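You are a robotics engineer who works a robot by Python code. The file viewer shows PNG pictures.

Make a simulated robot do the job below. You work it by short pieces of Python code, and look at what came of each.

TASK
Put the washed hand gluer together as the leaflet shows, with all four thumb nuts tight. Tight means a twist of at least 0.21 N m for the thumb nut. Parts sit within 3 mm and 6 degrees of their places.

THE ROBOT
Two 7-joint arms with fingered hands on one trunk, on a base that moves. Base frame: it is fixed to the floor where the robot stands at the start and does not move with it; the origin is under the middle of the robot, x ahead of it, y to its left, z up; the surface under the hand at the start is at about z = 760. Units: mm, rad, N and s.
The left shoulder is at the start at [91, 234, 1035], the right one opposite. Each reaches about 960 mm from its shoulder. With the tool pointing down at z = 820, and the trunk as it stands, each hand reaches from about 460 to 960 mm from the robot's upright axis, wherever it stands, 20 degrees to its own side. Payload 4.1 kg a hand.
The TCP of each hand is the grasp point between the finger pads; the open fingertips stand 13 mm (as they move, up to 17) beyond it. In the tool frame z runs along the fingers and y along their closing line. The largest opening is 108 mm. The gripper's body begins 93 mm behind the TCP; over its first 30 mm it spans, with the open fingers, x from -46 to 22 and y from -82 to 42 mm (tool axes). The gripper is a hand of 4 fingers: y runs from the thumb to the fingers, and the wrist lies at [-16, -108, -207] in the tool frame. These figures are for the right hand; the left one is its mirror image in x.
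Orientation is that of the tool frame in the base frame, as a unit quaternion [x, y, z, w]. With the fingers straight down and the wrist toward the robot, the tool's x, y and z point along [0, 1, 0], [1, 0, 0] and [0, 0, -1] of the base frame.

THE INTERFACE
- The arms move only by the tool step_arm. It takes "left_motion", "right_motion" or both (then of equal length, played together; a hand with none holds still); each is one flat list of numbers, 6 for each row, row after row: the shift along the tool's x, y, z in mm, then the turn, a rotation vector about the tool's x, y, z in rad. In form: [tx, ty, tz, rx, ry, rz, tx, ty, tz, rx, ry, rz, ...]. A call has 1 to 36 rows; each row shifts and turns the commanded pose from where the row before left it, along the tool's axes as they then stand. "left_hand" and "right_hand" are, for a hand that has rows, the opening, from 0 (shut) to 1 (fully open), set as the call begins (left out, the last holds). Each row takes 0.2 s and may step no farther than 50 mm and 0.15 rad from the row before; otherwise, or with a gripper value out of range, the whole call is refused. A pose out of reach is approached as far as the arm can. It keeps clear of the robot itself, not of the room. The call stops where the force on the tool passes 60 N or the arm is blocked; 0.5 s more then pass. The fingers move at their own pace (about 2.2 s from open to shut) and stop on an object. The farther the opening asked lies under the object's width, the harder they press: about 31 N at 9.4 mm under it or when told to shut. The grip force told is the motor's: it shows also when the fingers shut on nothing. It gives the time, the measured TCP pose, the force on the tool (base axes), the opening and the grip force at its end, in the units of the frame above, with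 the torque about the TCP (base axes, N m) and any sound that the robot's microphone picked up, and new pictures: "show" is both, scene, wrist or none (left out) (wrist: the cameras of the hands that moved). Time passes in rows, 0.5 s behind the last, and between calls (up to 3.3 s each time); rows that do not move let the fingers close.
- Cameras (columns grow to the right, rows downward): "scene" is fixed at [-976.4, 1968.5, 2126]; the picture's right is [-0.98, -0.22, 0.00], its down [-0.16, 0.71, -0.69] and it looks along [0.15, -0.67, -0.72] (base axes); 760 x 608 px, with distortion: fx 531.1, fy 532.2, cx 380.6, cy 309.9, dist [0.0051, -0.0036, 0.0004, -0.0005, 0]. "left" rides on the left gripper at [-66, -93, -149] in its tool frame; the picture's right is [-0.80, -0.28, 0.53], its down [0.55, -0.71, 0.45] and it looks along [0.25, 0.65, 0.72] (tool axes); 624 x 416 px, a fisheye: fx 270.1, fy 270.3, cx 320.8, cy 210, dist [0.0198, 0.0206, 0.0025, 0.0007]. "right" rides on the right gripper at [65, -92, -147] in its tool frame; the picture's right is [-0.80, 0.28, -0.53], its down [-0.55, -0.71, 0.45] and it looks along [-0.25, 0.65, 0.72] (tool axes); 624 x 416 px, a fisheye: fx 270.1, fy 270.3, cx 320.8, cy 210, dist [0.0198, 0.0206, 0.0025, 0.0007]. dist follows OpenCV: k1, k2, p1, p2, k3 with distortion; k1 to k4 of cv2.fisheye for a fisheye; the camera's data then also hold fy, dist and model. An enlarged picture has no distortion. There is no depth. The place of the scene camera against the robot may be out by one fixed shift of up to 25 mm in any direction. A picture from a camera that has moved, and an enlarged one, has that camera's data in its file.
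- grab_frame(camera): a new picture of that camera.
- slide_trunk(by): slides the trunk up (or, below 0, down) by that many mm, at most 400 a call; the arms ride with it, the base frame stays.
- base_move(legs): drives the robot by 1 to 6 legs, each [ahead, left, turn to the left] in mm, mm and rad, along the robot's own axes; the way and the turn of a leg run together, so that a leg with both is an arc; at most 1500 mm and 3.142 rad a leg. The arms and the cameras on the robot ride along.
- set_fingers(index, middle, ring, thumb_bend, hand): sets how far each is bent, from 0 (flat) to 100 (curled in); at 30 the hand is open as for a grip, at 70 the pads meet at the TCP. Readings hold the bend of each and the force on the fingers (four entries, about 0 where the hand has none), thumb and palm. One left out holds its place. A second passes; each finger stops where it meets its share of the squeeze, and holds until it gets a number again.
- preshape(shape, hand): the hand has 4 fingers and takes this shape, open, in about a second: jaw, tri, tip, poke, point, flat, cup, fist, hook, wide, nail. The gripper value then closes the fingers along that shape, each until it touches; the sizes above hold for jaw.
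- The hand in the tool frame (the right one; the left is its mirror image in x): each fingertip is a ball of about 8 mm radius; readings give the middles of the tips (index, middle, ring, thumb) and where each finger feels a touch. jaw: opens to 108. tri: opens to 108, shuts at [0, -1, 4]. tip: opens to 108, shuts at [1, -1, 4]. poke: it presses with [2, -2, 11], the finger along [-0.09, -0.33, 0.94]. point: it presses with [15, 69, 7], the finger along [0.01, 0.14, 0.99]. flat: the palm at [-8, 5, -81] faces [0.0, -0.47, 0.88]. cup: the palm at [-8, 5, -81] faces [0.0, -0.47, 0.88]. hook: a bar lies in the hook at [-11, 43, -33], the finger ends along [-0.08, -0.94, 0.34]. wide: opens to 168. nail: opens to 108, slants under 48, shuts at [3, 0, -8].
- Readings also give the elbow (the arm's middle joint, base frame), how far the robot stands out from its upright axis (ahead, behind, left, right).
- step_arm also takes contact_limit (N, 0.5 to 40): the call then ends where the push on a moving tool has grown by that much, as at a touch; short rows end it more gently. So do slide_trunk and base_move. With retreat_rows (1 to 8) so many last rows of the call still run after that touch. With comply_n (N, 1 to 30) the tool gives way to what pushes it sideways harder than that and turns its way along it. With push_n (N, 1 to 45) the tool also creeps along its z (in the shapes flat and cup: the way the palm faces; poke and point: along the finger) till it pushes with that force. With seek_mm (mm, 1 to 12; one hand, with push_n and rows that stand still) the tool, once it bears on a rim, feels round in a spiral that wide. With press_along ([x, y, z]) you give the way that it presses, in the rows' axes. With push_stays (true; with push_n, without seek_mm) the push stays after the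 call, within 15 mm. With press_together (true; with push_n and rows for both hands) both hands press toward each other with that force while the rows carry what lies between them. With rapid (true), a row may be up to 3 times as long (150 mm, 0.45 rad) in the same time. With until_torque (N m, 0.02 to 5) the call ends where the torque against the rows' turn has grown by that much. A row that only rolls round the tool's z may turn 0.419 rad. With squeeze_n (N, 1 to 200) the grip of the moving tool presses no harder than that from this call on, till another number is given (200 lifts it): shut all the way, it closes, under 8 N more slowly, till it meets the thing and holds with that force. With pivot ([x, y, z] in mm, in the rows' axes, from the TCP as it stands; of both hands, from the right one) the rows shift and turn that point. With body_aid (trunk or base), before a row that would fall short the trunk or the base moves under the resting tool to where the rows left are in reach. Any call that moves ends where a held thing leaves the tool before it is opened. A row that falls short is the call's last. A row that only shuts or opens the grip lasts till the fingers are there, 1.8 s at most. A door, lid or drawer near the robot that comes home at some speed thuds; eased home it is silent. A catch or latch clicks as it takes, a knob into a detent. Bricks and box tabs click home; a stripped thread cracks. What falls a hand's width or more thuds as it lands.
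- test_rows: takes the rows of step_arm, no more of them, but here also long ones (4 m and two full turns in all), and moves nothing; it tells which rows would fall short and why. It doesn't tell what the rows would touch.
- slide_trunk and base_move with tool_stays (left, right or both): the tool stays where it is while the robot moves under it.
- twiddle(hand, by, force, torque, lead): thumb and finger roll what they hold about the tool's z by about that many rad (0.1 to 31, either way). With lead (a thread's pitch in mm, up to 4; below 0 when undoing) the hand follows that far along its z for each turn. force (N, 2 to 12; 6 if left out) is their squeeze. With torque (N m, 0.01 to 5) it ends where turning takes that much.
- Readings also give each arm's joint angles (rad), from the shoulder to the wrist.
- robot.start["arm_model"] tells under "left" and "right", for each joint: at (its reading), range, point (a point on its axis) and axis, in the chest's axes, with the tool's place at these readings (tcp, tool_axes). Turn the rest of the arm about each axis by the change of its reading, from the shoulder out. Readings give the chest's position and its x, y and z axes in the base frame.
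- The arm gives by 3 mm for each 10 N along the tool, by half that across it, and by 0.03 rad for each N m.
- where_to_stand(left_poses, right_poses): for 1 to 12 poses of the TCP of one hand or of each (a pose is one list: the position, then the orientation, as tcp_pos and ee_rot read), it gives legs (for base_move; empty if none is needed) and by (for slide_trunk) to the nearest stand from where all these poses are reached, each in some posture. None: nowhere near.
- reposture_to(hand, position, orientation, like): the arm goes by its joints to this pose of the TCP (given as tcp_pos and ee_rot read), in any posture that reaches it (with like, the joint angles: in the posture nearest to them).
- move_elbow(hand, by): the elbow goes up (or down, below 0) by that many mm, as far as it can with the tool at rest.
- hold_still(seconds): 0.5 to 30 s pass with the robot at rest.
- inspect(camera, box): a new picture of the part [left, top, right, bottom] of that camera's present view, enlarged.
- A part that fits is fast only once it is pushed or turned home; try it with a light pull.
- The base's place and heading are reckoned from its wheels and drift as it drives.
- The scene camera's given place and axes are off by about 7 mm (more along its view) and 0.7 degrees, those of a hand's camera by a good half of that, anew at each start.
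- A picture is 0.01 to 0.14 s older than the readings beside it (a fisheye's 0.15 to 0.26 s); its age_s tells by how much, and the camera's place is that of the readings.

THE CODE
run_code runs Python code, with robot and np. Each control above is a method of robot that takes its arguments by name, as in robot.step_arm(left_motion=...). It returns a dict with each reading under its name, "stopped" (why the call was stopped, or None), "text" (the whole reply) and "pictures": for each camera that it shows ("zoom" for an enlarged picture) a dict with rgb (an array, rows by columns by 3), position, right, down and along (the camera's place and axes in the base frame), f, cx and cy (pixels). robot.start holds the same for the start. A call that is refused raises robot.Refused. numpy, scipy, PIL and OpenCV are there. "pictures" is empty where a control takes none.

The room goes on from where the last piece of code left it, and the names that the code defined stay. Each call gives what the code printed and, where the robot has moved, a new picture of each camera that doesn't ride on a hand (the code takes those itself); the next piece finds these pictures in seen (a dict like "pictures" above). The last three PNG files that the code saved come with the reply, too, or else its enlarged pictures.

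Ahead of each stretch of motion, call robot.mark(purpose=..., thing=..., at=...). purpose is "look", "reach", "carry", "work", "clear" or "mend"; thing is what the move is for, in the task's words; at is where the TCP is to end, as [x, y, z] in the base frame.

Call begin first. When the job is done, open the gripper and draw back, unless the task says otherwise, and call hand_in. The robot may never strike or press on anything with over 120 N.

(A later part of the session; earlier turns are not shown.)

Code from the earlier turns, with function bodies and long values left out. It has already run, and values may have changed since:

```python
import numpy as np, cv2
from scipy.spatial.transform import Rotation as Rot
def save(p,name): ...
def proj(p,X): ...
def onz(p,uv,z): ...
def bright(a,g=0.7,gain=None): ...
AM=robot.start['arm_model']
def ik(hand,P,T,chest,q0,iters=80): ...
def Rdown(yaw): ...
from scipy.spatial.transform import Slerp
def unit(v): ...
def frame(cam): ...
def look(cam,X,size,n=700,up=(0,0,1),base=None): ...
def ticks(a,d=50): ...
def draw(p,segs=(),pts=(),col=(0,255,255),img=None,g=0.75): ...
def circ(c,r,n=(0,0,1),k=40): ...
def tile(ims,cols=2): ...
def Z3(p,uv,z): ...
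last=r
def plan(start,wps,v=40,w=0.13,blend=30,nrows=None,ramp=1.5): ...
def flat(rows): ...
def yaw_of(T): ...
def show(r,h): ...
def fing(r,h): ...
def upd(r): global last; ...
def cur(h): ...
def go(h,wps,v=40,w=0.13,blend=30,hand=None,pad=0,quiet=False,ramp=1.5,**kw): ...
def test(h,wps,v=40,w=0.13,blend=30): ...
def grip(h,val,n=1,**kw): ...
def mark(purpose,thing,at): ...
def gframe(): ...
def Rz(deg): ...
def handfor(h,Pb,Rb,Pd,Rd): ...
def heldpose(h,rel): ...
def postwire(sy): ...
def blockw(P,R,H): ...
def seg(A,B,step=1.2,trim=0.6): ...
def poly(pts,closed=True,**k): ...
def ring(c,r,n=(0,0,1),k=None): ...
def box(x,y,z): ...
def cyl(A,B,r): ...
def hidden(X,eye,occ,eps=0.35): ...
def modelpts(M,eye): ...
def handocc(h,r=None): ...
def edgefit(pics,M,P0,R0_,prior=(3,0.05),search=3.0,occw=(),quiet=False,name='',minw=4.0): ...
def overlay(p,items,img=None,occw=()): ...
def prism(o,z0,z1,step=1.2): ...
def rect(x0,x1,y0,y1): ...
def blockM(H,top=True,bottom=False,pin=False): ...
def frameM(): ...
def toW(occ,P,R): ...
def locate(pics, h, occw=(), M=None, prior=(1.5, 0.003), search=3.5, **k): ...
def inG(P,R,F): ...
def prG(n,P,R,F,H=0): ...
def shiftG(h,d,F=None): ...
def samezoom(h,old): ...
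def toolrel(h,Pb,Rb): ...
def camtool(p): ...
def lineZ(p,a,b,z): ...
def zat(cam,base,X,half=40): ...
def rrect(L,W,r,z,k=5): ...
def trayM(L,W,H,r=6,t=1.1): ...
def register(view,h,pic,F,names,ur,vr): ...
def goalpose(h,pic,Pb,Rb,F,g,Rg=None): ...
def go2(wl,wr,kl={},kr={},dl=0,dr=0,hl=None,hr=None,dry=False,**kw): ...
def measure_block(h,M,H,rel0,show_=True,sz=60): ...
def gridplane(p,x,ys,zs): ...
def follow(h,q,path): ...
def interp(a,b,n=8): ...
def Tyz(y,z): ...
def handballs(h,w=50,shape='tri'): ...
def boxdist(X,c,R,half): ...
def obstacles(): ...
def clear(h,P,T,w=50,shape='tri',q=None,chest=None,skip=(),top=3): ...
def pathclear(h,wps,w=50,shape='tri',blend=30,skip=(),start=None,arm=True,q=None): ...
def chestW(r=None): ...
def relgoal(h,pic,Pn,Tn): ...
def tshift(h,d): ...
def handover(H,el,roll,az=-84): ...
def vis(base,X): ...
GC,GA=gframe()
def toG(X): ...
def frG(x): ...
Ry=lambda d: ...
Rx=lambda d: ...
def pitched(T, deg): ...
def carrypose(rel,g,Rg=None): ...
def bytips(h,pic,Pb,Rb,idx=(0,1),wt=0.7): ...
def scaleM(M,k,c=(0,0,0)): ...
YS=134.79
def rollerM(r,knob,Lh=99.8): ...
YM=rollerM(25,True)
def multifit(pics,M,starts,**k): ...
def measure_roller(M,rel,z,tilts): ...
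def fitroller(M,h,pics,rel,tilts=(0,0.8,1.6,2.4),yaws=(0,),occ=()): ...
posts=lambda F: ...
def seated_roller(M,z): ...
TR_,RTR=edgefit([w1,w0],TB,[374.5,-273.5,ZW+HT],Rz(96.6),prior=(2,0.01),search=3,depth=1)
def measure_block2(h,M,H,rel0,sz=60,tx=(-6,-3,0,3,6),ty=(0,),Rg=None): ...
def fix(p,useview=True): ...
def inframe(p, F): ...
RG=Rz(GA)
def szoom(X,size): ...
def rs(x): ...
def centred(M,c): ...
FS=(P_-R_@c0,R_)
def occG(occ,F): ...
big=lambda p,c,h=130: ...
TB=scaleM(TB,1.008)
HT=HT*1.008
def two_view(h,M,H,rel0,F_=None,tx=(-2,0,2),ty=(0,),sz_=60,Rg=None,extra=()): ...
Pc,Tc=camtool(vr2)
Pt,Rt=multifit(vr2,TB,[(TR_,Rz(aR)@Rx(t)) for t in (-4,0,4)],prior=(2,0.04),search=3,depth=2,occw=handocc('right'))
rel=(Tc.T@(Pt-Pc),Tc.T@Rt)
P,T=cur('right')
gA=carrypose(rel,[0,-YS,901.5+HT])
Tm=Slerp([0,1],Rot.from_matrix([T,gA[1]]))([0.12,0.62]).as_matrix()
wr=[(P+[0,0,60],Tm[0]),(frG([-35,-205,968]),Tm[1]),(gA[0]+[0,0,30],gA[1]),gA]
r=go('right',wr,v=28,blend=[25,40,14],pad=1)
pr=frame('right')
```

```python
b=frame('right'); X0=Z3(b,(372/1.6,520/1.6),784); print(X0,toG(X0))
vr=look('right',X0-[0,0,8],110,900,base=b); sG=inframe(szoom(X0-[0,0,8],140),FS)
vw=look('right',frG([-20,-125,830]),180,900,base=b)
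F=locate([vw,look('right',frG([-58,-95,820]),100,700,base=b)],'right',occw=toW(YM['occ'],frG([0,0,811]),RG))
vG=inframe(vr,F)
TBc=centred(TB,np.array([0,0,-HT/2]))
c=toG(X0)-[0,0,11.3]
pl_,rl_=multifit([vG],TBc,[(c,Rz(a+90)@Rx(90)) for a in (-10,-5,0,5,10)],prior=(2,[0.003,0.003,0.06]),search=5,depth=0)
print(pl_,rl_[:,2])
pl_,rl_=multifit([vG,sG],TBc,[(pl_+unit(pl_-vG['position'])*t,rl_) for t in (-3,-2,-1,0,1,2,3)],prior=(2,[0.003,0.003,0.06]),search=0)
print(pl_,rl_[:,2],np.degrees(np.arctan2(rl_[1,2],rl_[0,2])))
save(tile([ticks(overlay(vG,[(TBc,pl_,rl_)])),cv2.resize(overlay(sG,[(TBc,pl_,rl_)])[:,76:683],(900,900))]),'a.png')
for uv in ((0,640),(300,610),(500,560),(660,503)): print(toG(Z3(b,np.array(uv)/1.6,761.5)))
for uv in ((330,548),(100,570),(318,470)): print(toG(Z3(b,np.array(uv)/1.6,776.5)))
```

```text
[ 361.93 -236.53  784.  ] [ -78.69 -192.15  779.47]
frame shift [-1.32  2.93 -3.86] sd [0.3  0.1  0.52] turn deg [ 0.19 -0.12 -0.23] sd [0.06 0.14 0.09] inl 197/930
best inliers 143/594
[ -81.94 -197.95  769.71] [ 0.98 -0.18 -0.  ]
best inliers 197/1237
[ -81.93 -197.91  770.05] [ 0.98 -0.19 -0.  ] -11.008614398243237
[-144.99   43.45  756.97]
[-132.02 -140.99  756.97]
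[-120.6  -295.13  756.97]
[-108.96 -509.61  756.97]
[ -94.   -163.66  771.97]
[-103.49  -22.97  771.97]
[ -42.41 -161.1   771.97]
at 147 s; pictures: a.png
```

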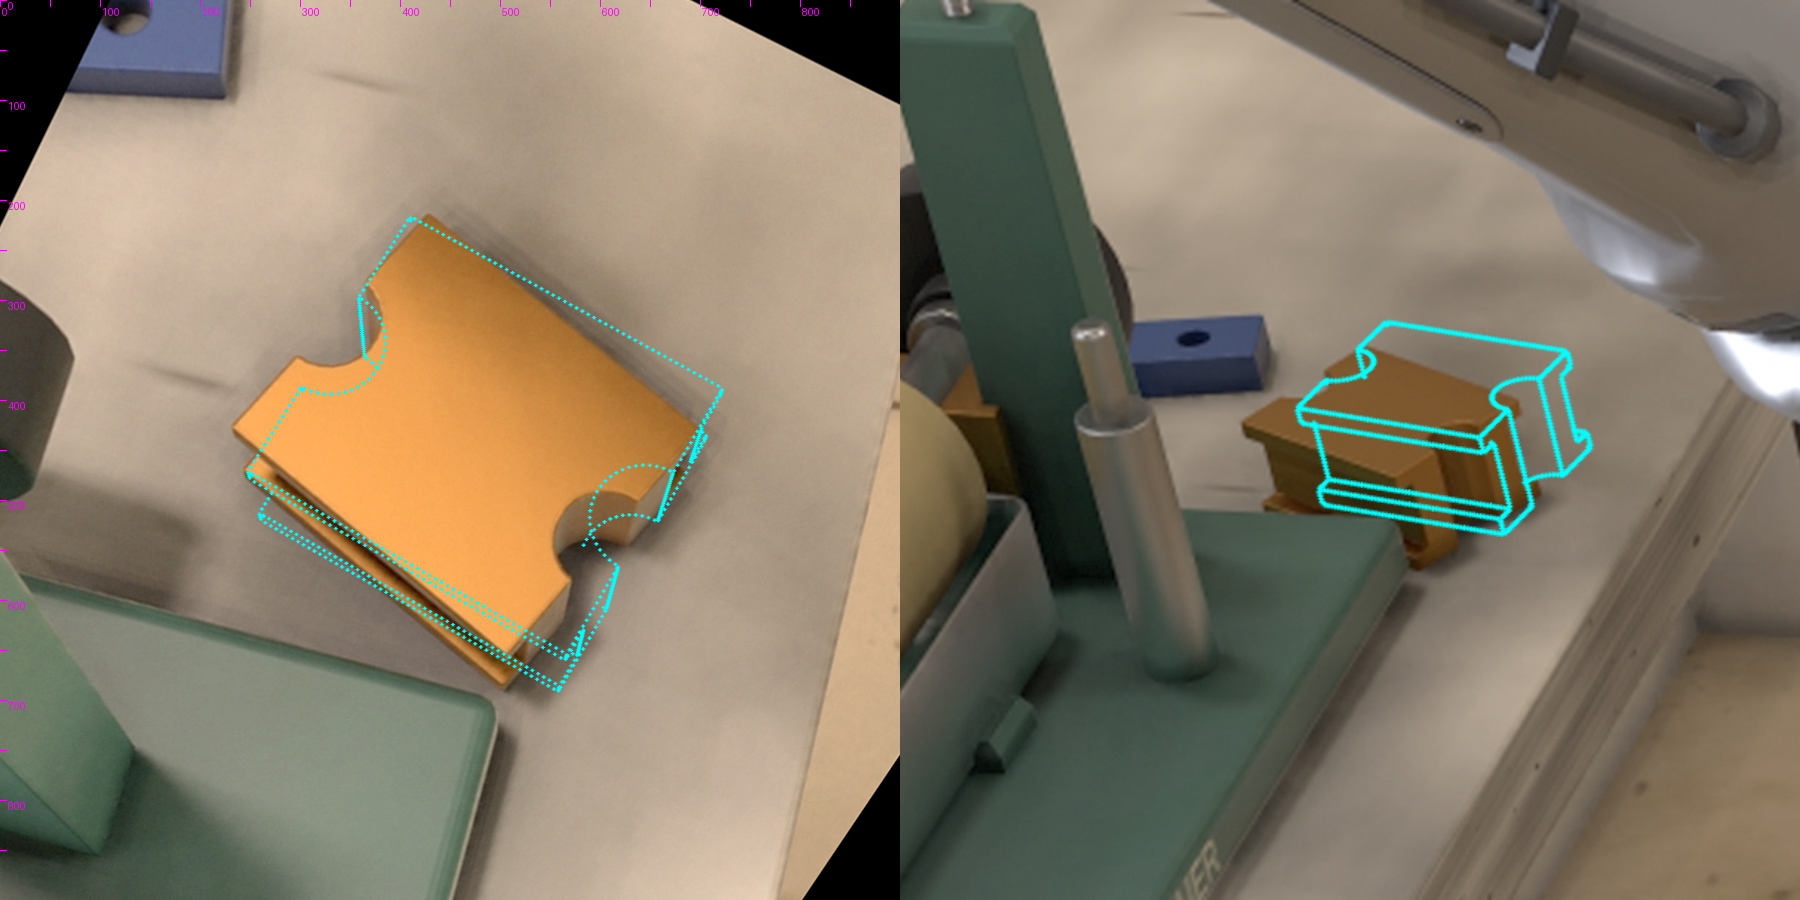

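```python
cs=[onz(sG,(76+(u-900)*607/900,v*607/900),757+22.6) for u,v in ((1245,422),(1372,351),(1520,403),(1400,479))]
print(np.round(cs,1)); c=np.mean(cs,0)-[0,0,11.3]; d=cs[0]-cs[3]+cs[1]-cs[2]; a=np.degrees(np.arctan2(d[1],d[0])); print(a)
pl_,rl_=multifit([sG],TBc,[(c,Rz(a+t+90)@Rx(90)) for t in (-3,0,3)],prior=([2,2,0.1],[0.003,0.003,0.06]),search=0)
print(pl_,np.degrees(np.arctan2(rl_[1,2],rl_[0,2])))
p2,r2=multifit([vG],TBc,[(pl_,rl_)],prior=(2,[0.003,0.003,0.06]),search=7,depth=1); print(p2,np.degrees(np.arctan2(r2[1,2],r2[0,2])))
save(tile([ticks(overlay(vG,[(TBc,p2,r2)])),cv2.resize(overlay(sG,[(TBc,pl_,rl_)])[:,76:683],(900,900))]),'a.png')
print('base corner',onz(sG,(76+(1400-900)*607/900,520*607/900),772), 'table edge',onz(sG,(76+(1720-900)*607/900,400*607/900),757),onz(sG,(76+(1420-900)*607/900,880*607/900),757))
```

```text
[[ -46.3 -179.5  779.6]
 [ -63.8 -211.2  779.6]
 [-102.6 -192.8  779.6]
 [ -87.2 -159.5  779.6]]
-25.67649972793042
best inliers 284/650
[ -73.37 -186.92  768.31] -24.615266826381173
best inliers 132/585
[ -77.93 -197.    766.53] -25.18260810757576
base corner [ -86.49 -156.03  772.  ] table edge [-127.71 -237.45  757.  ] [-125.26  -41.35  757.  ]
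at 147 s; pictures: a.png
```

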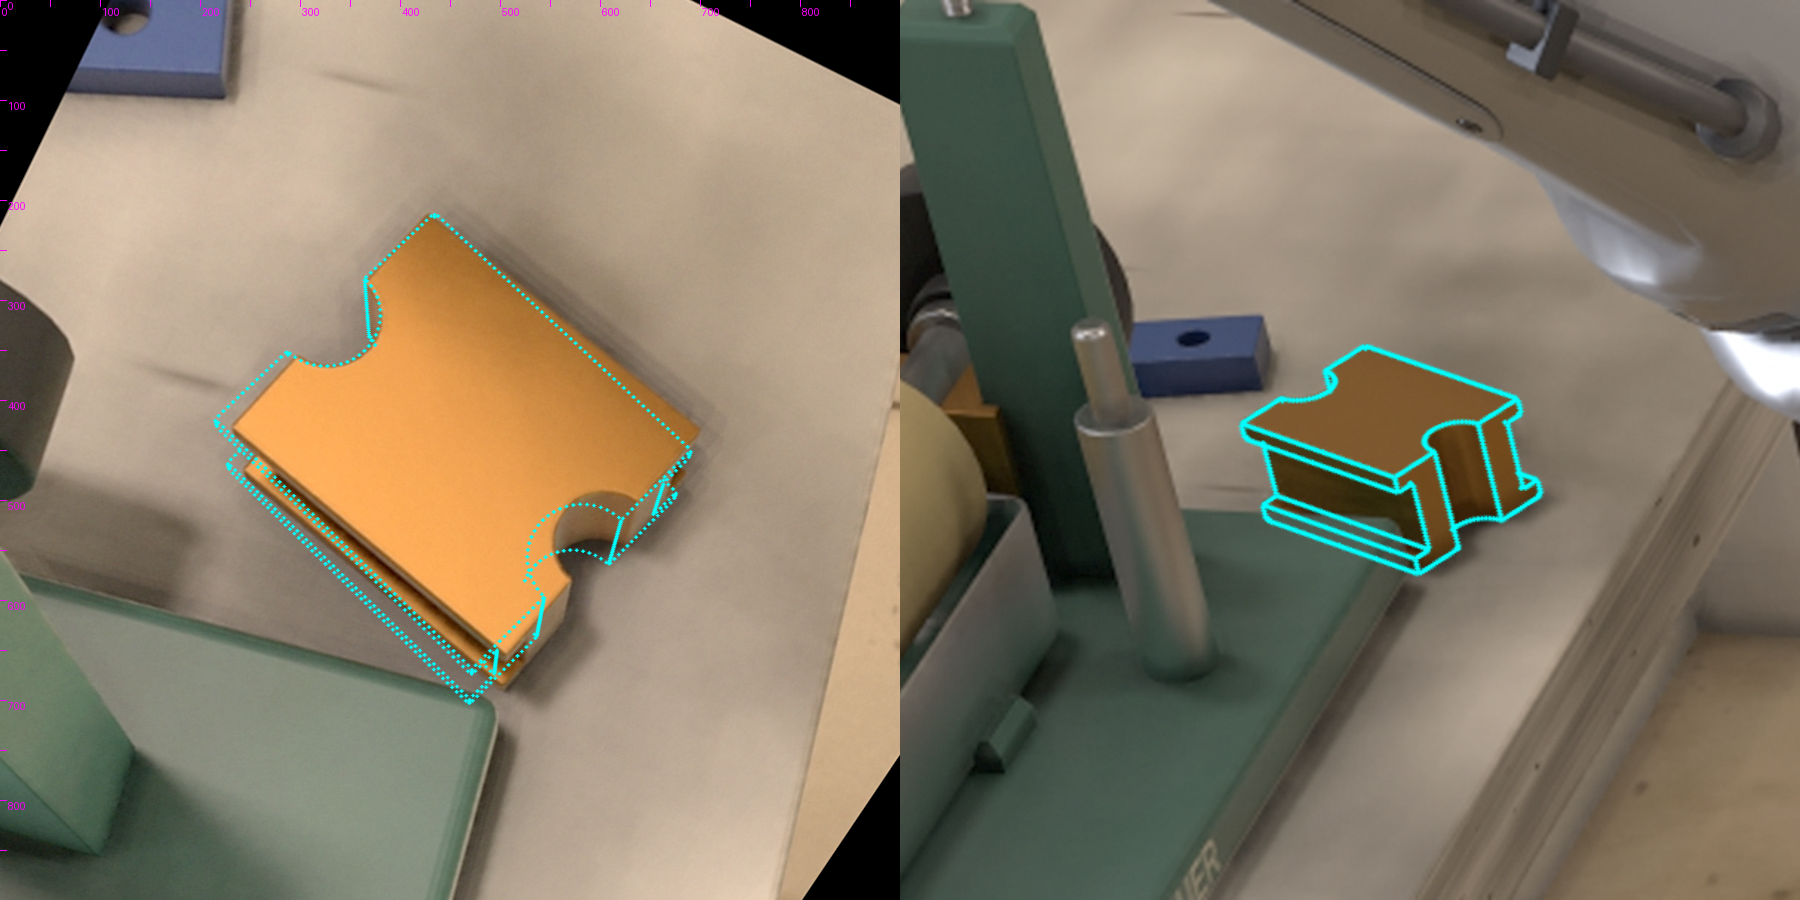

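```python
print(AM['right']['range'])
def rolled(T,deg):
    # lean about the tool's y; above 0 the tool's +x side goes down
    return T@Rot.from_euler('y',-deg,degrees=True).as_matrix()
print(rolled(Rdown(0),30))
ch=chestW(); q0=np.array(last['right_joint angles'])
def chain(h,poses,q=None,n=8,ch=None,start=None):
    q=np.array(last[h+'_joint angles']) if q is None else q; ch=chestW() if ch is None else ch; prev=cur(h) if start is None else start; out=[]
    for p in poses:
        mm=9;em=0
        for P,T in interp(prev,p,n):
            q,e1,e2,m=ik(h,P,T,ch,q,iters=25); mm=min(mm,m); em=max(em,e1+e2*100)
        out.append((np.round(q,2).tolist(),round(mm,2),round(em,1))); prev=p
    return out
S=frG([-30,-320,772])
for a,y2 in ((-75,15),(-18,-108),(-60,30),(-96,-6)):
    print(a,y2)
    for o in chain('right',[(frG([-73,-187,773]),Rdown(-18.5)),(S,Rdown(a)),(S,rolled(Rdown(y2),40)),(S+[0,0,10],rolled(Rdown(y2),-50)),(S+[0,0,20],Rdown(a))]): print('  ',o)
```

```text
[[-1.15192, 2.96706], [-0.40143, 2.56563], [-2.56563, 2.56563], [0.03491, 2.51327], [-2.86234, 2.86234], [-2.00713, 2.00713], [-3.00197, 3.00197]]
[[ 0.    1.    0.  ]
 [ 0.87  0.   -0.5 ]
 [-0.5   0.   -0.87]]
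-75 15
   ([1.76, 1.03, -1.78, 2.37, -2.11, 1.47, -0.92], np.float64(0.14), np.float64(0.0))
   ([1.74, 1.16, -1.9, 2.01, -1.79, 1.61, -0.56], np.float64(0.17), np.float64(0.0))
   ([1.77, 1.14, -1.98, 2.34, -2.41, 1.53, -1.81], np.float64(0.17), np.float64(0.0))
   ([0.02, 0.95, 0.14, 1.76, -1.37, 1.13, -2.98], np.float64(0.02), np.float64(2.5))
   ([1.62, 1.21, -1.69, 2.02, -1.81, 1.75, -0.61], np.float64(0.26), np.float64(0.0))
-18 -108
   ([1.76, 1.03, -1.78, 2.37, -2.11, 1.47, -0.92], np.float64(0.14), np.float64(0.0))
   ([1.42, 1.49, -1.52, 2.26, -2.2, 1.28, -1.46], np.float64(0.15), np.float64(0.0))
   ([1.65, 0.95, -2.09, 1.29, -1.07, 1.91, -0.95], np.float64(0.1), np.float64(0.0))
   ([1.85, 0.79, -2.2, 2.16, -1.93, 1.73, 0.89], np.float64(0.2), np.float64(0.0))
   ([1.57, 1.51, -1.64, 2.27, -2.14, 1.26, -1.46], np.float64(0.12), np.float64(0.0))
-60 30
   ([1.76, 1.03, -1.78, 2.37, -2.11, 1.47, -0.92], np.float64(0.14), np.float64(0.0))
   ([1.7, 1.23, -1.84, 2.1, -1.93, 1.57, -0.75], np.float64(0.17), np.float64(0.0))
   ([1.62, 1.33, -1.81, 2.44, -2.58, 1.4, -2.09], np.float64(0.08), np.float64(0.0))
   ([0.22, 0.72, 0.28, 1.58, -1.48, 1.6, -2.98], np.float64(0.02), np.float64(26.5))
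   ([1.48, 1.28, -1.49, 2.12, -1.97, 1.76, -0.85], np.float64(0.05), np.float64(0.0))
-96 -6
   ([1.76, 1.03, -1.78, 2.37, -2.11, 1.47, -0.92], np.float64(0.14), np.float64(0.0))
   ([1.74, 1.11, -1.94, 1.87, -1.58, 1.65, -0.34], np.float64(0.19), np.float64(0.0))
   ([1.85, 0.98, -2.06, 2.15, -2.13, 1.61, -1.57], np.float64(0.33), np.float64(0.0))
   ([1.44, 1.78, -1.95, 2.07, -2.28, -0.09, -1.35], np.float64(0.25), np.float64(0.0))
   ([1.73, 1.14, -1.88, 1.88, -1.58, 1.72, -0.36], np.float64(0.2), np.float64(0.0))
at 147 s; pictures: none, as the robot has not moved
```

```python
cB=frG(pl_); yB=np.degrees(np.arctan2(rl_[1,2],rl_[0,2]))+GA
T1=Rdown(yB); g=cB+[0,0,4.7]-T1@[1,-1,0]
mark('mend','tall brown block',g)
r=upd(robot.preshape(shape='tip',hand='right')); fing(r,'right')
wr=[(g+[0,0,45],T1),(g,T1)]
pathclear('right',wr,w=58,shape='tip',blend=20)
r=go('right',wr,v=22,blend=20,hand=0.54,ramp=2.5); fing(r,'right')
vr=look('right',cB,90,900); Pc,Tc=camtool(vr)
p2,r2=multifit([vr],TBc,[(cB,RG@rl_)],prior=(2,[0.003,0.003,0.04]),search=4,depth=1,occw=handocc('right')); print(p2,'in tool',Tc.T@(p2-Pc),np.degrees(np.arctan2(r2[1,2],r2[0,2])))
save(tile([overlay(vr,[(TBc,p2,r2)],occw=handocc('right')),cv2.resize(bright(szoom(cB,120))[:,76:683],(900,900))]),'a.png')
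```

```text
tips [[1.8, 58.7, 4.3], [-10.0, -4.5, -50.0], [-27.2, -6.6, -57.0], [-7.1, -57.5, 2.8]] ff [0.0, 0.1, 0.0, 0.0, 0.0, 0.0] bend [32.0, 92.0, 93.0, 30.0] q [2.049, 1.253, -1.749, 2.314, -1.798, 1.515, -1.126]
clearance [(2.5, 'table', 0, [367.0, -232.0, 778.0]), (19.7, 'base', 34, [367.0, -232.0, 780.0]), (32.4, 'post-1-1', 50, [367.0, -232.0, 794.0]), (40.8, 'stud-1-1', 49, [367.0, -232.0, 805.0])] margin 0.14 err 0.0
t 150.6 right P [ 366.3 -232.2  777.4] yaw -18.55 z-axis [0.002, 0.001, -1.0] w 59.1 grip 0.0 F [-0.1, 0.3, -0.4] M [-0.01, 0.01, -0.01] | stopped: None
   > right joints allow a turn about the tool's z of: [4.712, -1.396]
   rows 9 err [-0.99 -0.18 -0.14] [ 1.2 -1.6 -1.2]
   tips [[0.3, 37.6, 3.7], [-9.7, -3.8, -51.5], [-26.8, -7.5, -58.9], [-4.2, -36.7, 2.9]] ff [0.1, 0.0, 0.0, 0.0, 0.0, 0.1] bend [48.0, 93.0, 95.0, 48.0] q [1.808, 1.025, -1.838, 2.388, -2.114, 1.445, -0.878]
best inliers 392/472
[ 365.65 -231.1   769.82] in tool [-0.6  -0.05  7.2 ] -19.083534305392515
at 151 s; pictures: scene, a.png
```

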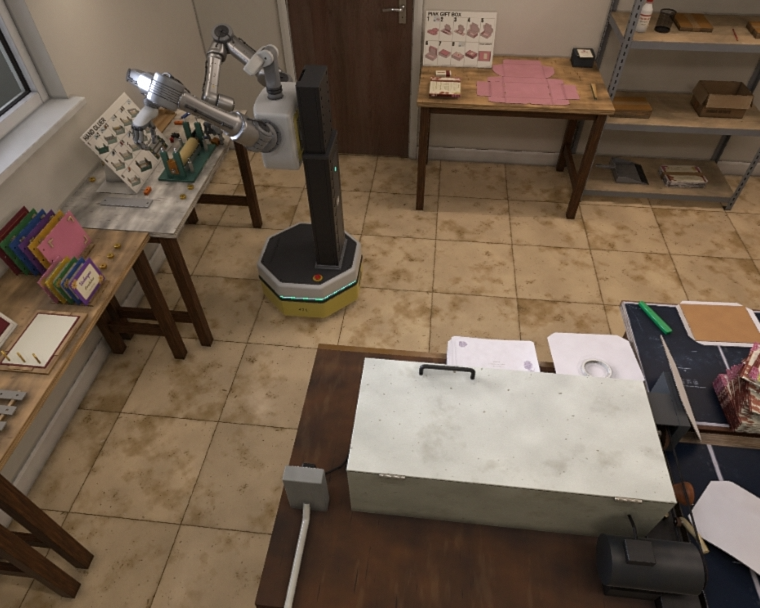

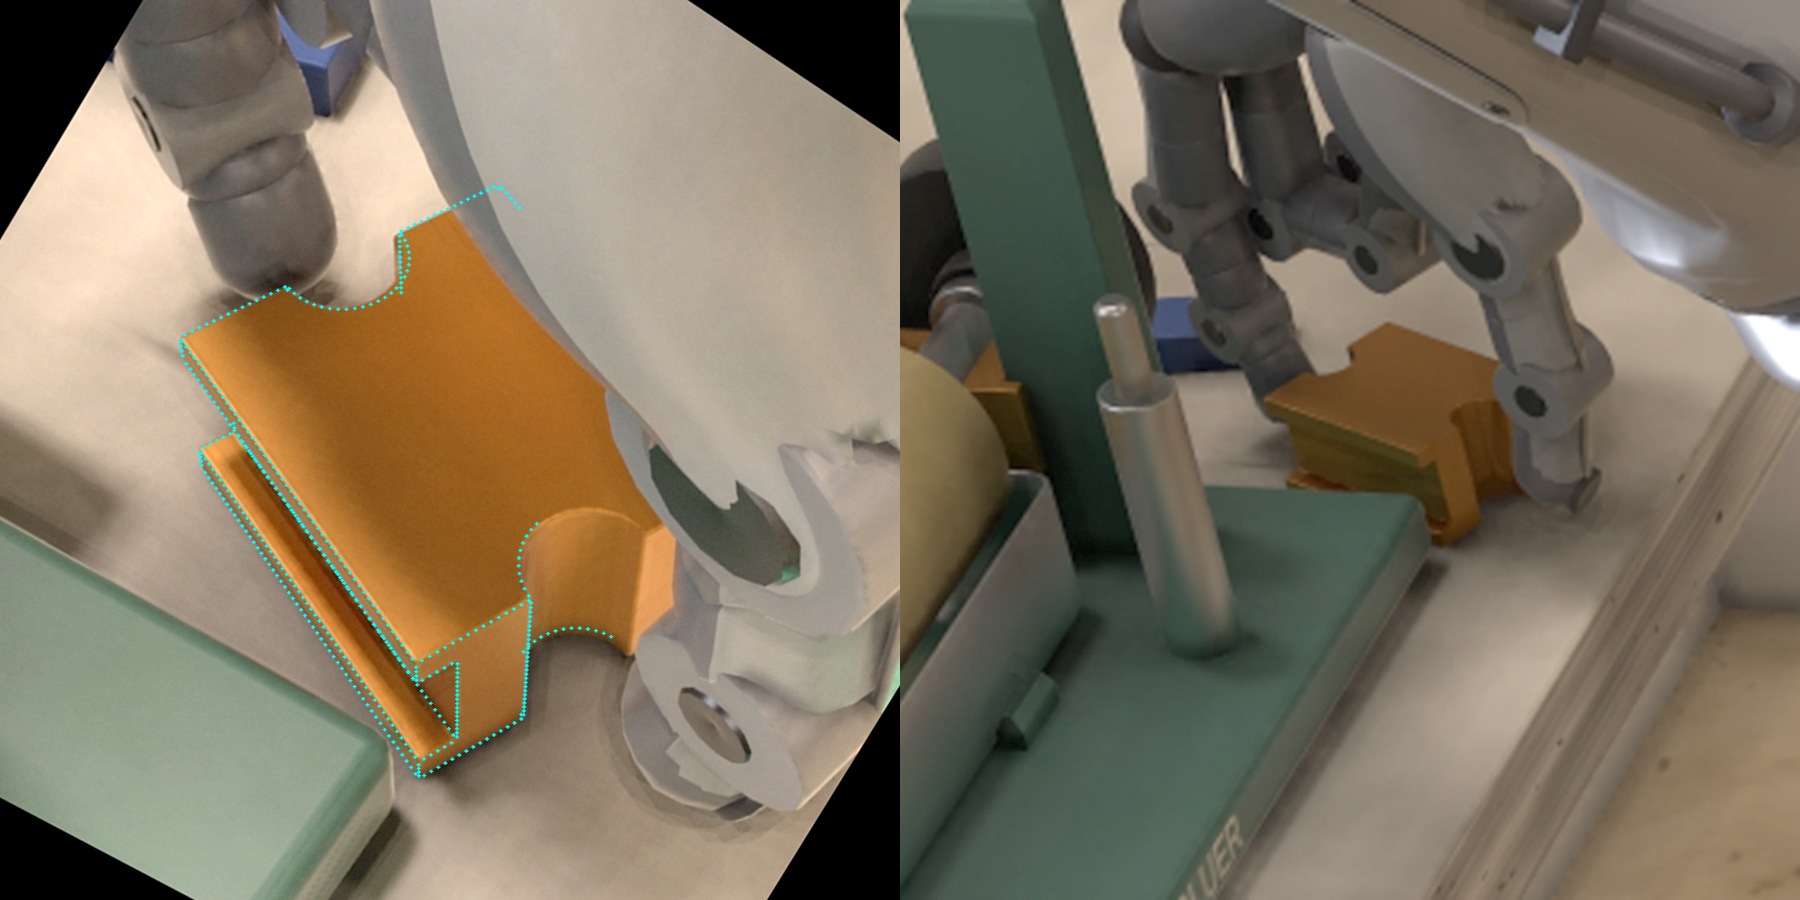

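```python
r=grip('right',0,n=1,squeeze_n=14)
if not r['stopped'] and r['right_finger_force']>8:
    P,T=cur('right'); T2=Rdown(-8); e=frG([-62,-285,0]); e[2]=P[2]
    wr=[(P+[0,0,4]+RG@[-1,-8,0],T),(e+[0,0,4],T2),(e-[0,0,0.5],T2)]
    mark('mend','tall brown block',e)
    r=go('right',wr,v=16,blend=6); fing(r,'right')
cB=frG([-62,-285,768.3])
vr=look('right',cB,90,900); Pc,Tc=camtool(vr)
p2,r2=multifit([vr],TBc,[(Pc+Tc@[-0.6,0,6],Rz(-8+90+t)@Rx(90)) for t in (-4,0,4)],prior=(2,[0.03,0.03,0.04]),search=4,depth=1,occw=handocc('right')); print(p2,'in tool',Tc.T@(p2-Pc),np.degrees(np.arctan2(r2[1,2],r2[0,2])),r2[:,1])
save(tile([overlay(vr,[(TBc,p2,r2)],occw=handocc('right')),cv2.resize(bright(szoom(cB,120))[:,76:683],(900,900))]),'a.png')
```

```text
t 152.5 right P [ 366.6 -232.7  777.9] yaw -18.55 z-axis [0.002, 0.004, -1.0] w 32.2 grip 6.5 F [0.0, 0.3, -0.3] M [0.01, 0.04, 0.0] | stopped: None
   > right joints allow a turn about the tool's z of: [4.712, -1.396]
   tips [[0.2, 22.6, 4.2], [-9.3, -4.2, -52.7], [-27.0, -7.3, -60.5], [-1.3, -21.4, 3.5]] ff [5.6, 0.0, 0.0, 0.0, 6.1, 0.0] bend [58.0, 94.0, 96.0, 58.0] q [1.808, 1.026, -1.838, 2.388, -2.114, 1.445, -0.88]
Traceback (most recent call last):
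  File "code128", line 9, in <module>
    p2,r2=multifit([vr],TBc,[(Pc+Tc@[-0.6,0,6],Rz(-8+90+t)@Rx(90)) for t in (-4,0,4)],prior=(2,[0.03,0.03,0.04]),search=4,depth=1,occw=handocc('right')); print(p2,'in tool',Tc.T@(p2-Pc),np.degrees(np.arctan2(r2[1,2],r2[0,2])),r2[:,1])
          ~~~~~~~~^^^^^^^^^^^^^^^^^^^^^^^^^^^^^^^^^^^^^^^^^^^^^^^^^^^^^^^^^^^^^^^^^^^^^^^^^^^^^^^^^^^^^^^^^^^^^^^^^^^^^^^^^^^^^^^^^^^^^^^^^^^^^^^^^^^^^^
  File "code89", line 7, in multifit
    P,R=edgefit(pics,M,P0,R0_,quiet=True,**k)
        ~~~~~~~^^^^^^^^^^^^^^^^^^^^^^^^^^^^^^
ValueError: need at least one array to concatenate
at 153 s; pictures: scene, 733_zoom.png
```

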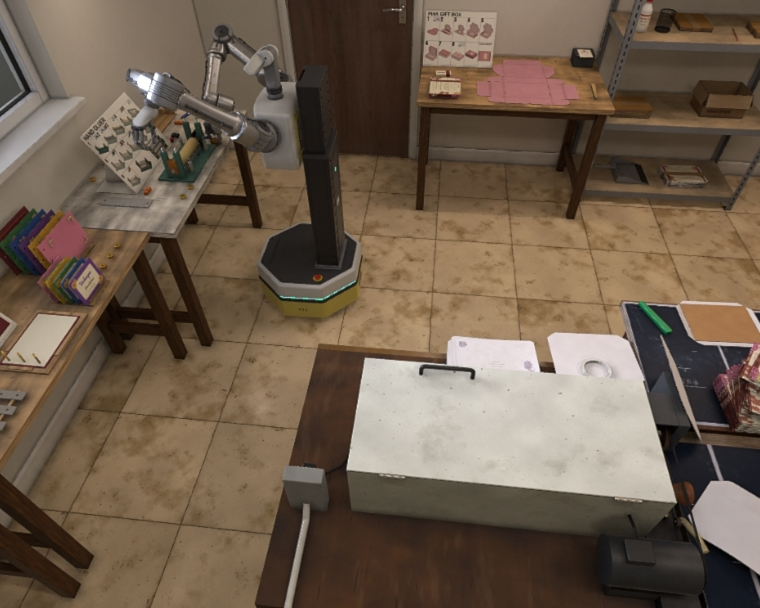

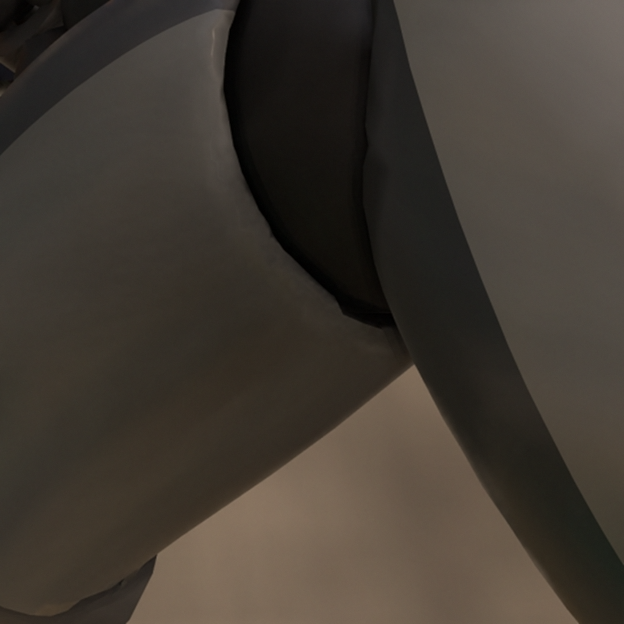

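```python
P,T=cur('right'); T2=Rdown(-8); e=frG([-62,-285,0]); e[2]=P[2]
wr=[(P+[0,0,4]+RG@[-1,-8,0],T),(e+[0,0,4],T2),(e-[0,0,0.3],T2)]
mark('mend','tall brown block',e)
r=go('right',wr,v=16,blend=6); fing(r,'right')
Pc,Tc=cur('right'); cB=Pc+Tc@[-0.6,0,6]
vr=look('right',cB,90,900); Pc,Tc=camtool(vr)
p2,r2=multifit([vr],TBc,[(Pc+Tc@[-0.6,0,6],Rz(-8+90+t)@Rx(90)) for t in (-4,0,4)],prior=(2,[0.03,0.03,0.04]),search=4,depth=1,occw=handocc('right')); print(p2,'in tool',Tc.T@(p2-Pc),np.degrees(np.arctan2(r2[1,2],r2[0,2])),r2[:,1])
save(tile([overlay(vr,[(TBc,p2,r2)],occw=handocc('right')),cv2.resize(bright(szoom(cB,120))[:,76:683],(900,900))]),'a.png')
```

```text
t 154.6 right P [ 388.9 -326.8  776.9] yaw -7.95 z-axis [0.0, 0.0, -1.0] w 29.2 grip 14.0 F [0.2, 0.1, -1.1] M [-0.06, 0.05, 0.0] | stopped: None
   > right joints allow a turn about the tool's z of: [5.061, -0.698]
   rows 8 err [ 0.46  0.26 -0.7 ] [0.  0.  0.8]
   tips [[1.2, 21.6, 4.4], [-9.0, -1.5, -63.1], [-27.4, -4.6, -70.6], [-1.5, -21.4, 3.1]] ff [14.0, 0.0, 0.0, 0.0, 15.4, 0.0] bend [59.0, 100.0, 100.0, 60.0] q [1.817, 1.428, -1.984, 2.396, -2.264, 1.129, -1.332]
best inliers 367/412
[ 389.39 -327.59  772.54] in tool [0.06 0.32 5.8 ] -5.602854566235937 [-0.02  0.    1.  ]
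at 155 s; pictures: scene, a.png
```

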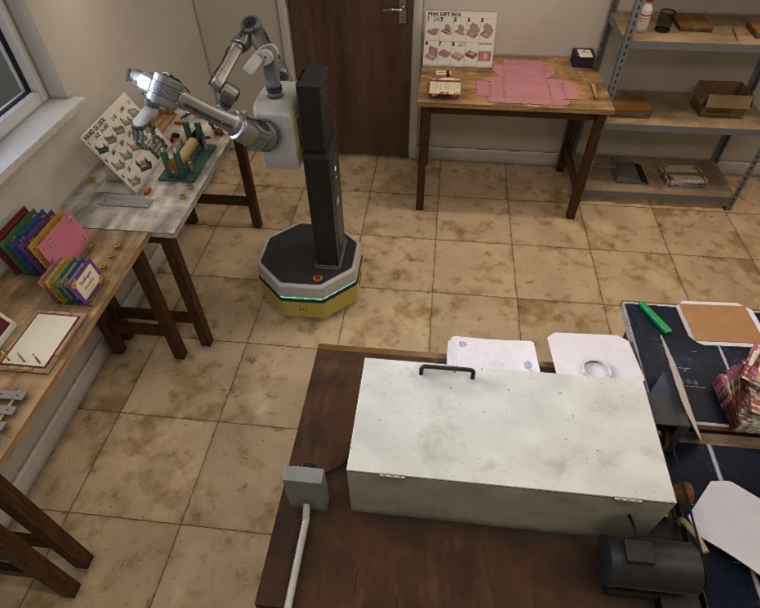

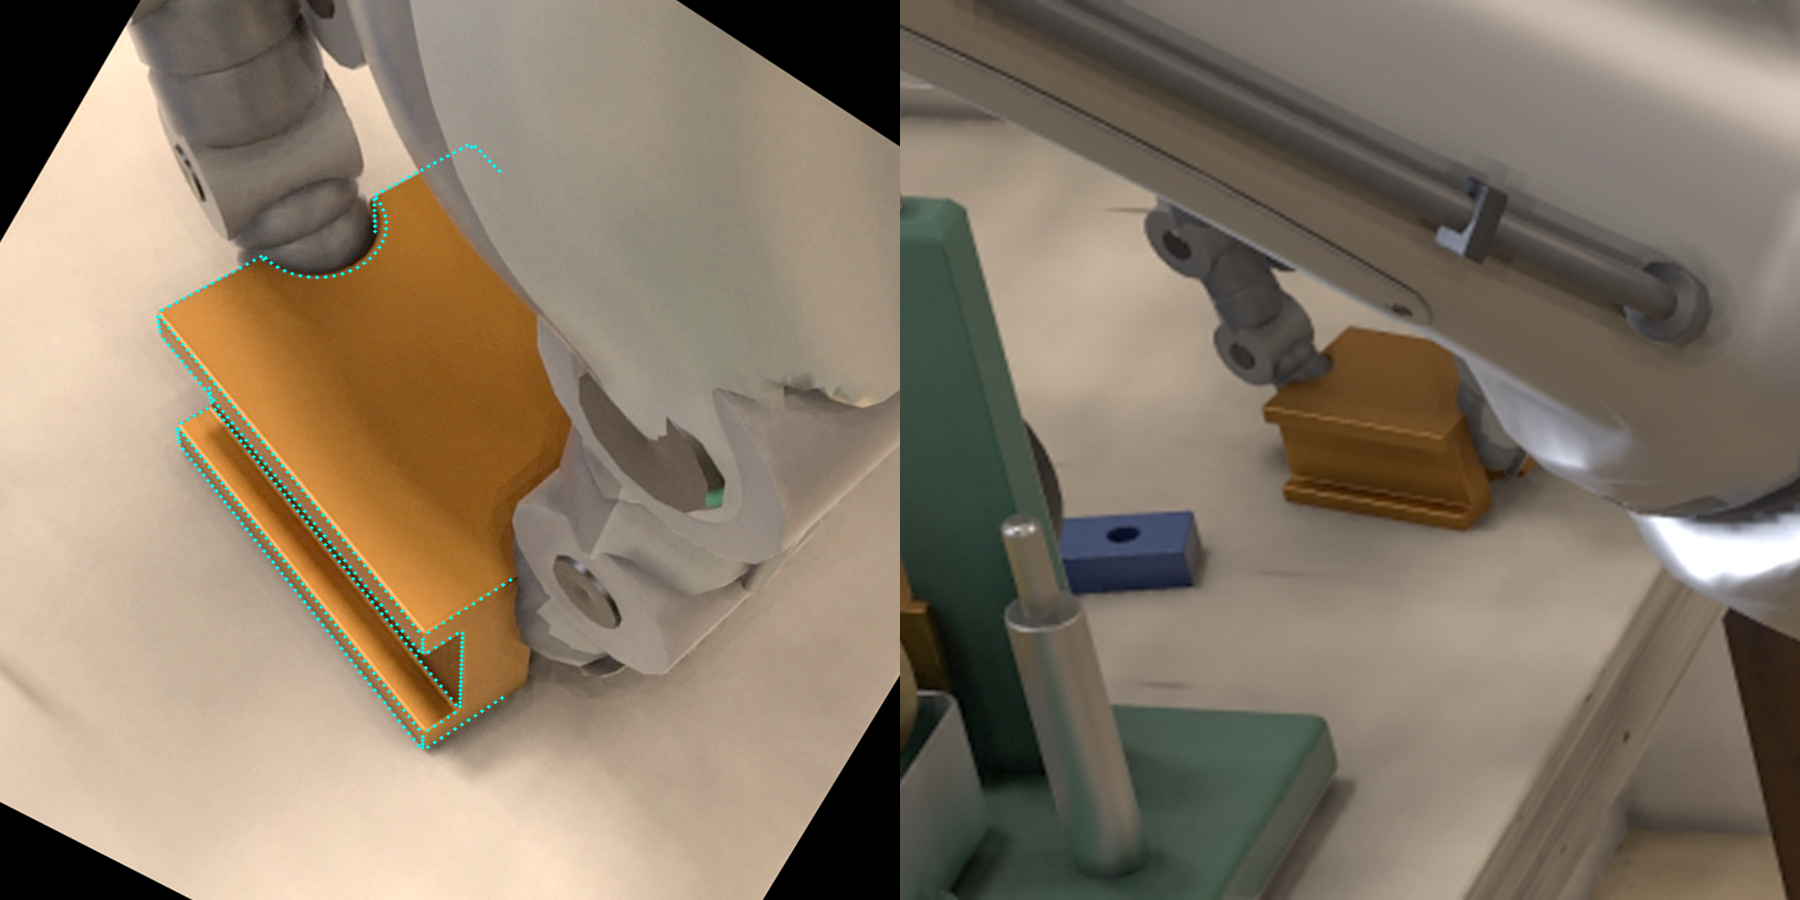

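```python
P,T=cur('right'); yB=-5.6; cB=P+T@(Tc.T@(p2-Pc)); cB[2]=772.8; ax=Rz(yB)[:,0]
T3_=rolled(Rdown(yB-90),30); pin=cB+ax*2.5; g=pin-T3_@[-0.3,0,3.8]
Tm=Slerp([0,1],Rot.from_matrix([T,T3_]))([0.08,0.92]).as_matrix()
wr=[(P+[0,0,22],Tm[0]),(g+[0,0,26],Tm[1]),(g,T3_)]
pathclear('right',wr,w=58,shape='tip',blend=6); test('right',wr,blend=6)
rows=np.vstack([np.zeros((2,6)),plan(cur('right'),wr,v=14,w=0.14,blend=6)]); print(len(rows))
```

```text
clearance [(1.6, 'table', 0, [394.0, -327.0, 776.0]), (8.6, 'stud-1-1', 57, [391.0, -327.0, 800.0]), (12.8, 'stud+1-1', 57, [392.0, -327.0, 801.0]), (16.7, 'post+1-1', 57, [392.0, -327.0, 801.0])] margin 0.13 err 0.0
every row is in reach
right fingertips at the last pose, as now bent (base frame): [[391.0, -350.0, 772.0], [418.0, -328.0, 835.0], [406.0, -325.0, 851.0], [394.0, -307.0, 774.0]]
17
at 155 s; pictures: scene
```

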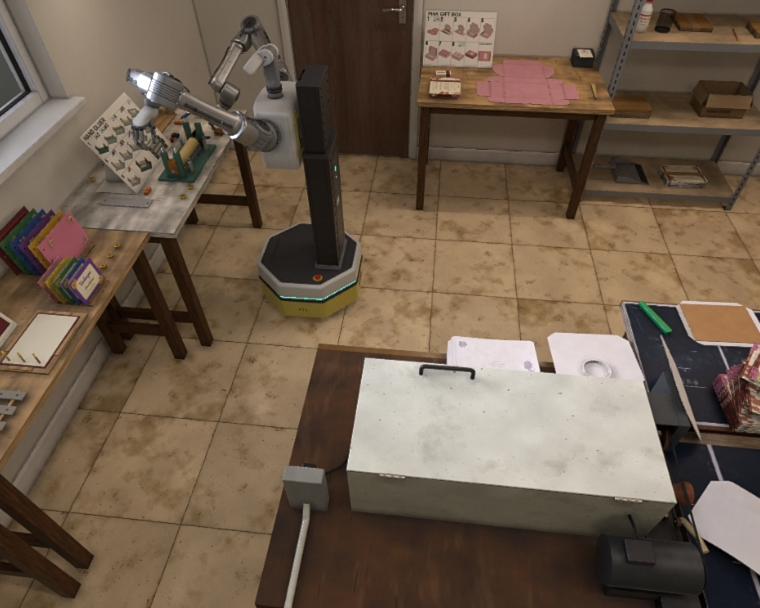

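```python
wr=[(P+[0,0,24],Rdown(-13)),(P+[0,0,36],rolled(Rdown(-72),0)),(g+[0,0,28],rolled(Rdown(yB-89),26)),(g,T3_)]
pathclear('right',wr,w=58,shape='tip',blend=6)
rows=np.vstack([np.zeros((2,6)),plan(cur('right'),wr,v=14,w=0.14,blend=6)]); print(len(rows))
mark('mend','tall brown block',g)
r=upd(robot.step_arm(right_motion=flat(rows),right_hand=0.52)); show(r,'right'); fing(r,'right')
vr=look('right',cB,90,900); Pc,Tc=camtool(vr)
p2,r2=multifit([vr],TBc,[(cB,Rz(yB+90+t)@Rx(90)) for t in (-3,0,3)],prior=(2,[0.003,0.003,0.04]),search=4,depth=1,occw=handocc('right')); print(p2,'in tool',Tc.T@(p2-Pc),np.degrees(np.arctan2(r2[1,2],r2[0,2])),r2[:,1])
save(tile([overlay(vr,[(TBc,p2,r2)],occw=handocc('right')),cv2.resize(bright(szoom(cB,120))[:,76:683],(900,900))]),'a.png')
```

```text
clearance [(1.6, 'table', 0, [394.0, -327.0, 776.0]), (25.4, 'stud+1-1', 61, [394.0, -327.0, 776.0]), (28.8, 'stud-1-1', 57, [389.0, -327.0, 810.0]), (33.7, 'post+1-1', 61, [394.0, -327.0, 776.0])] margin 0.12 err 0.0
19
t 159.8 right P [ 394.  -326.6  776.8] yaw -95.67 z-axis [-0.497, 0.048, -0.867] w 58.9 grip 0.1 F [0.3, 0.6, 1.1] M [0.01, 0.03, -0.01] | stopped: None
   > right joints allow a turn about the tool's z of: [4.014, -2.094]
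   tips [[-0.6, 36.0, 4.1], [-8.9, -3.8, -51.4], [-27.2, -7.7, -60.3], [-3.2, -36.6, 3.7]] ff [0.1, 0.0, 0.0, 0.0, 0.1, 0.0] bend [49.0, 93.0, 95.0, 47.0] q [1.695, 0.977, -1.986, 1.611, -1.246, 1.81, -0.738]
best inliers 358/467
[ 390.72 -328.2   767.67] in tool [1.46 2.24 9.99] -6.005300299424906 [0. 0. 1.]
at 160 s; pictures: scene, a.png
```

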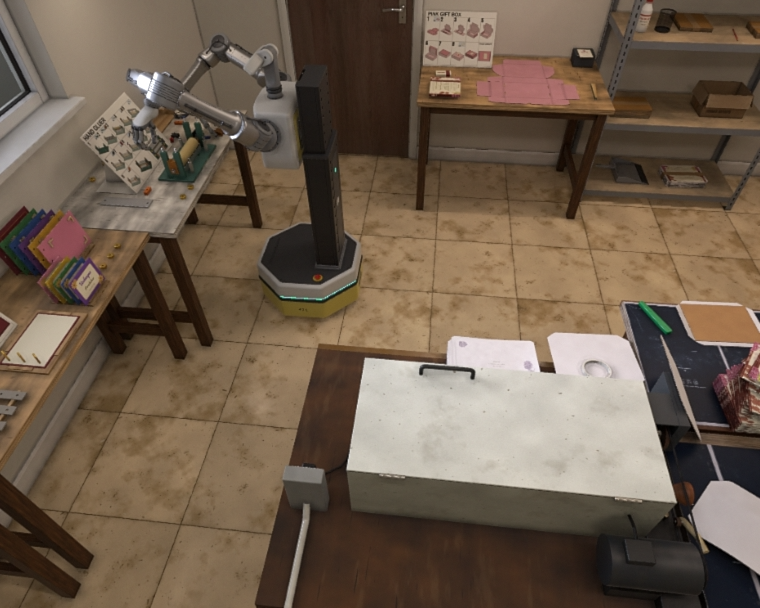

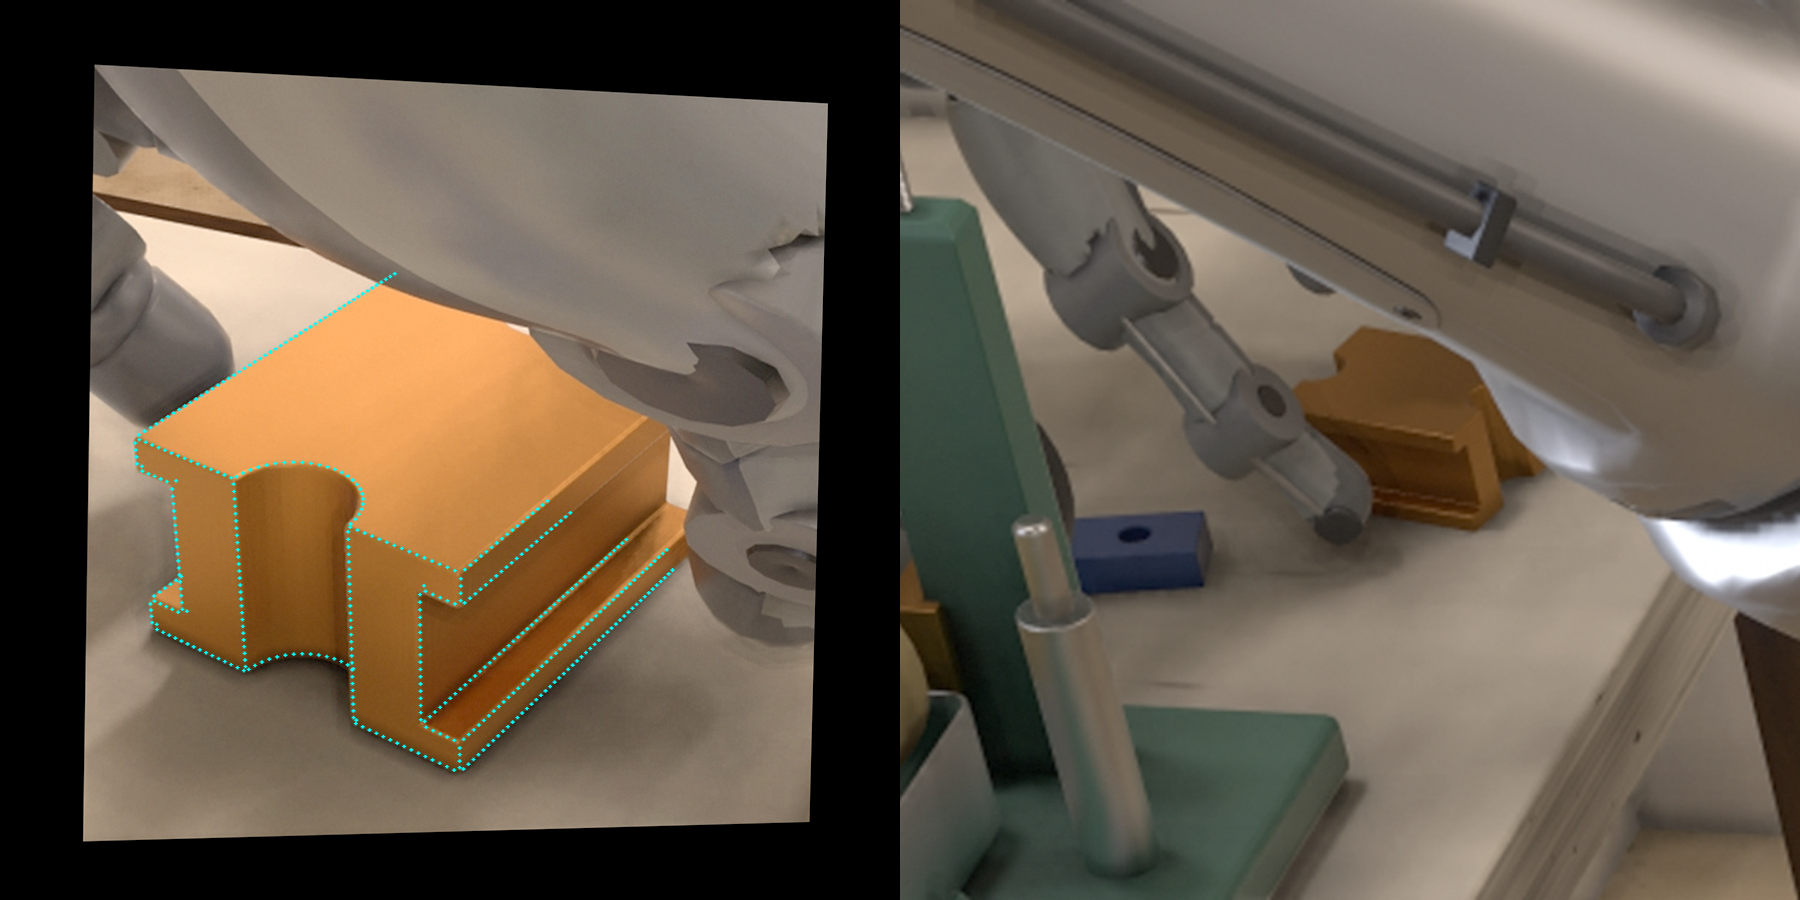

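```python
sG=inframe(szoom(cB,120),FS)
pl2,rl2=multifit([sG],TBc,[(toG(cB),RG.T@r2)],prior=([2,2,0.1],[0.003,0.003,0.06]),search=0); print(frG(pl2),cB)
P,T=cur('right'); tp=np.array(last['right_fingertips']); d=unit(pl2-sG['position'])
im=overlay(sG,[(TBc,pl2,rl2)]); im=draw(sG,[circ(toG(P+T@tp[3]),7,d),circ(toG(P+T@tp[0]),7,d)],img=im,col=(255,0,0))
# thumb as the hand camera implies it
tw=RG@rl2@r2.T; th=pl2+rl2@r2.T@(Pc+Tc@tp[3]-p2); im=draw(sG,[circ(th,7,d)],img=im,col=(0,255,0)); print(toG(P+T@tp[3]),th)
save(big(im,proj(sG,pl2)[0],150),'a.png')
```

```text
best inliers 205/644
[ 389.59 -325.16  772.8 ] [ 389.22 -326.78  772.8 ]
[ -53.46 -248.37  770.6 ] [ -54.18 -244.88  775.86]
at 160 s; pictures: a.png
```

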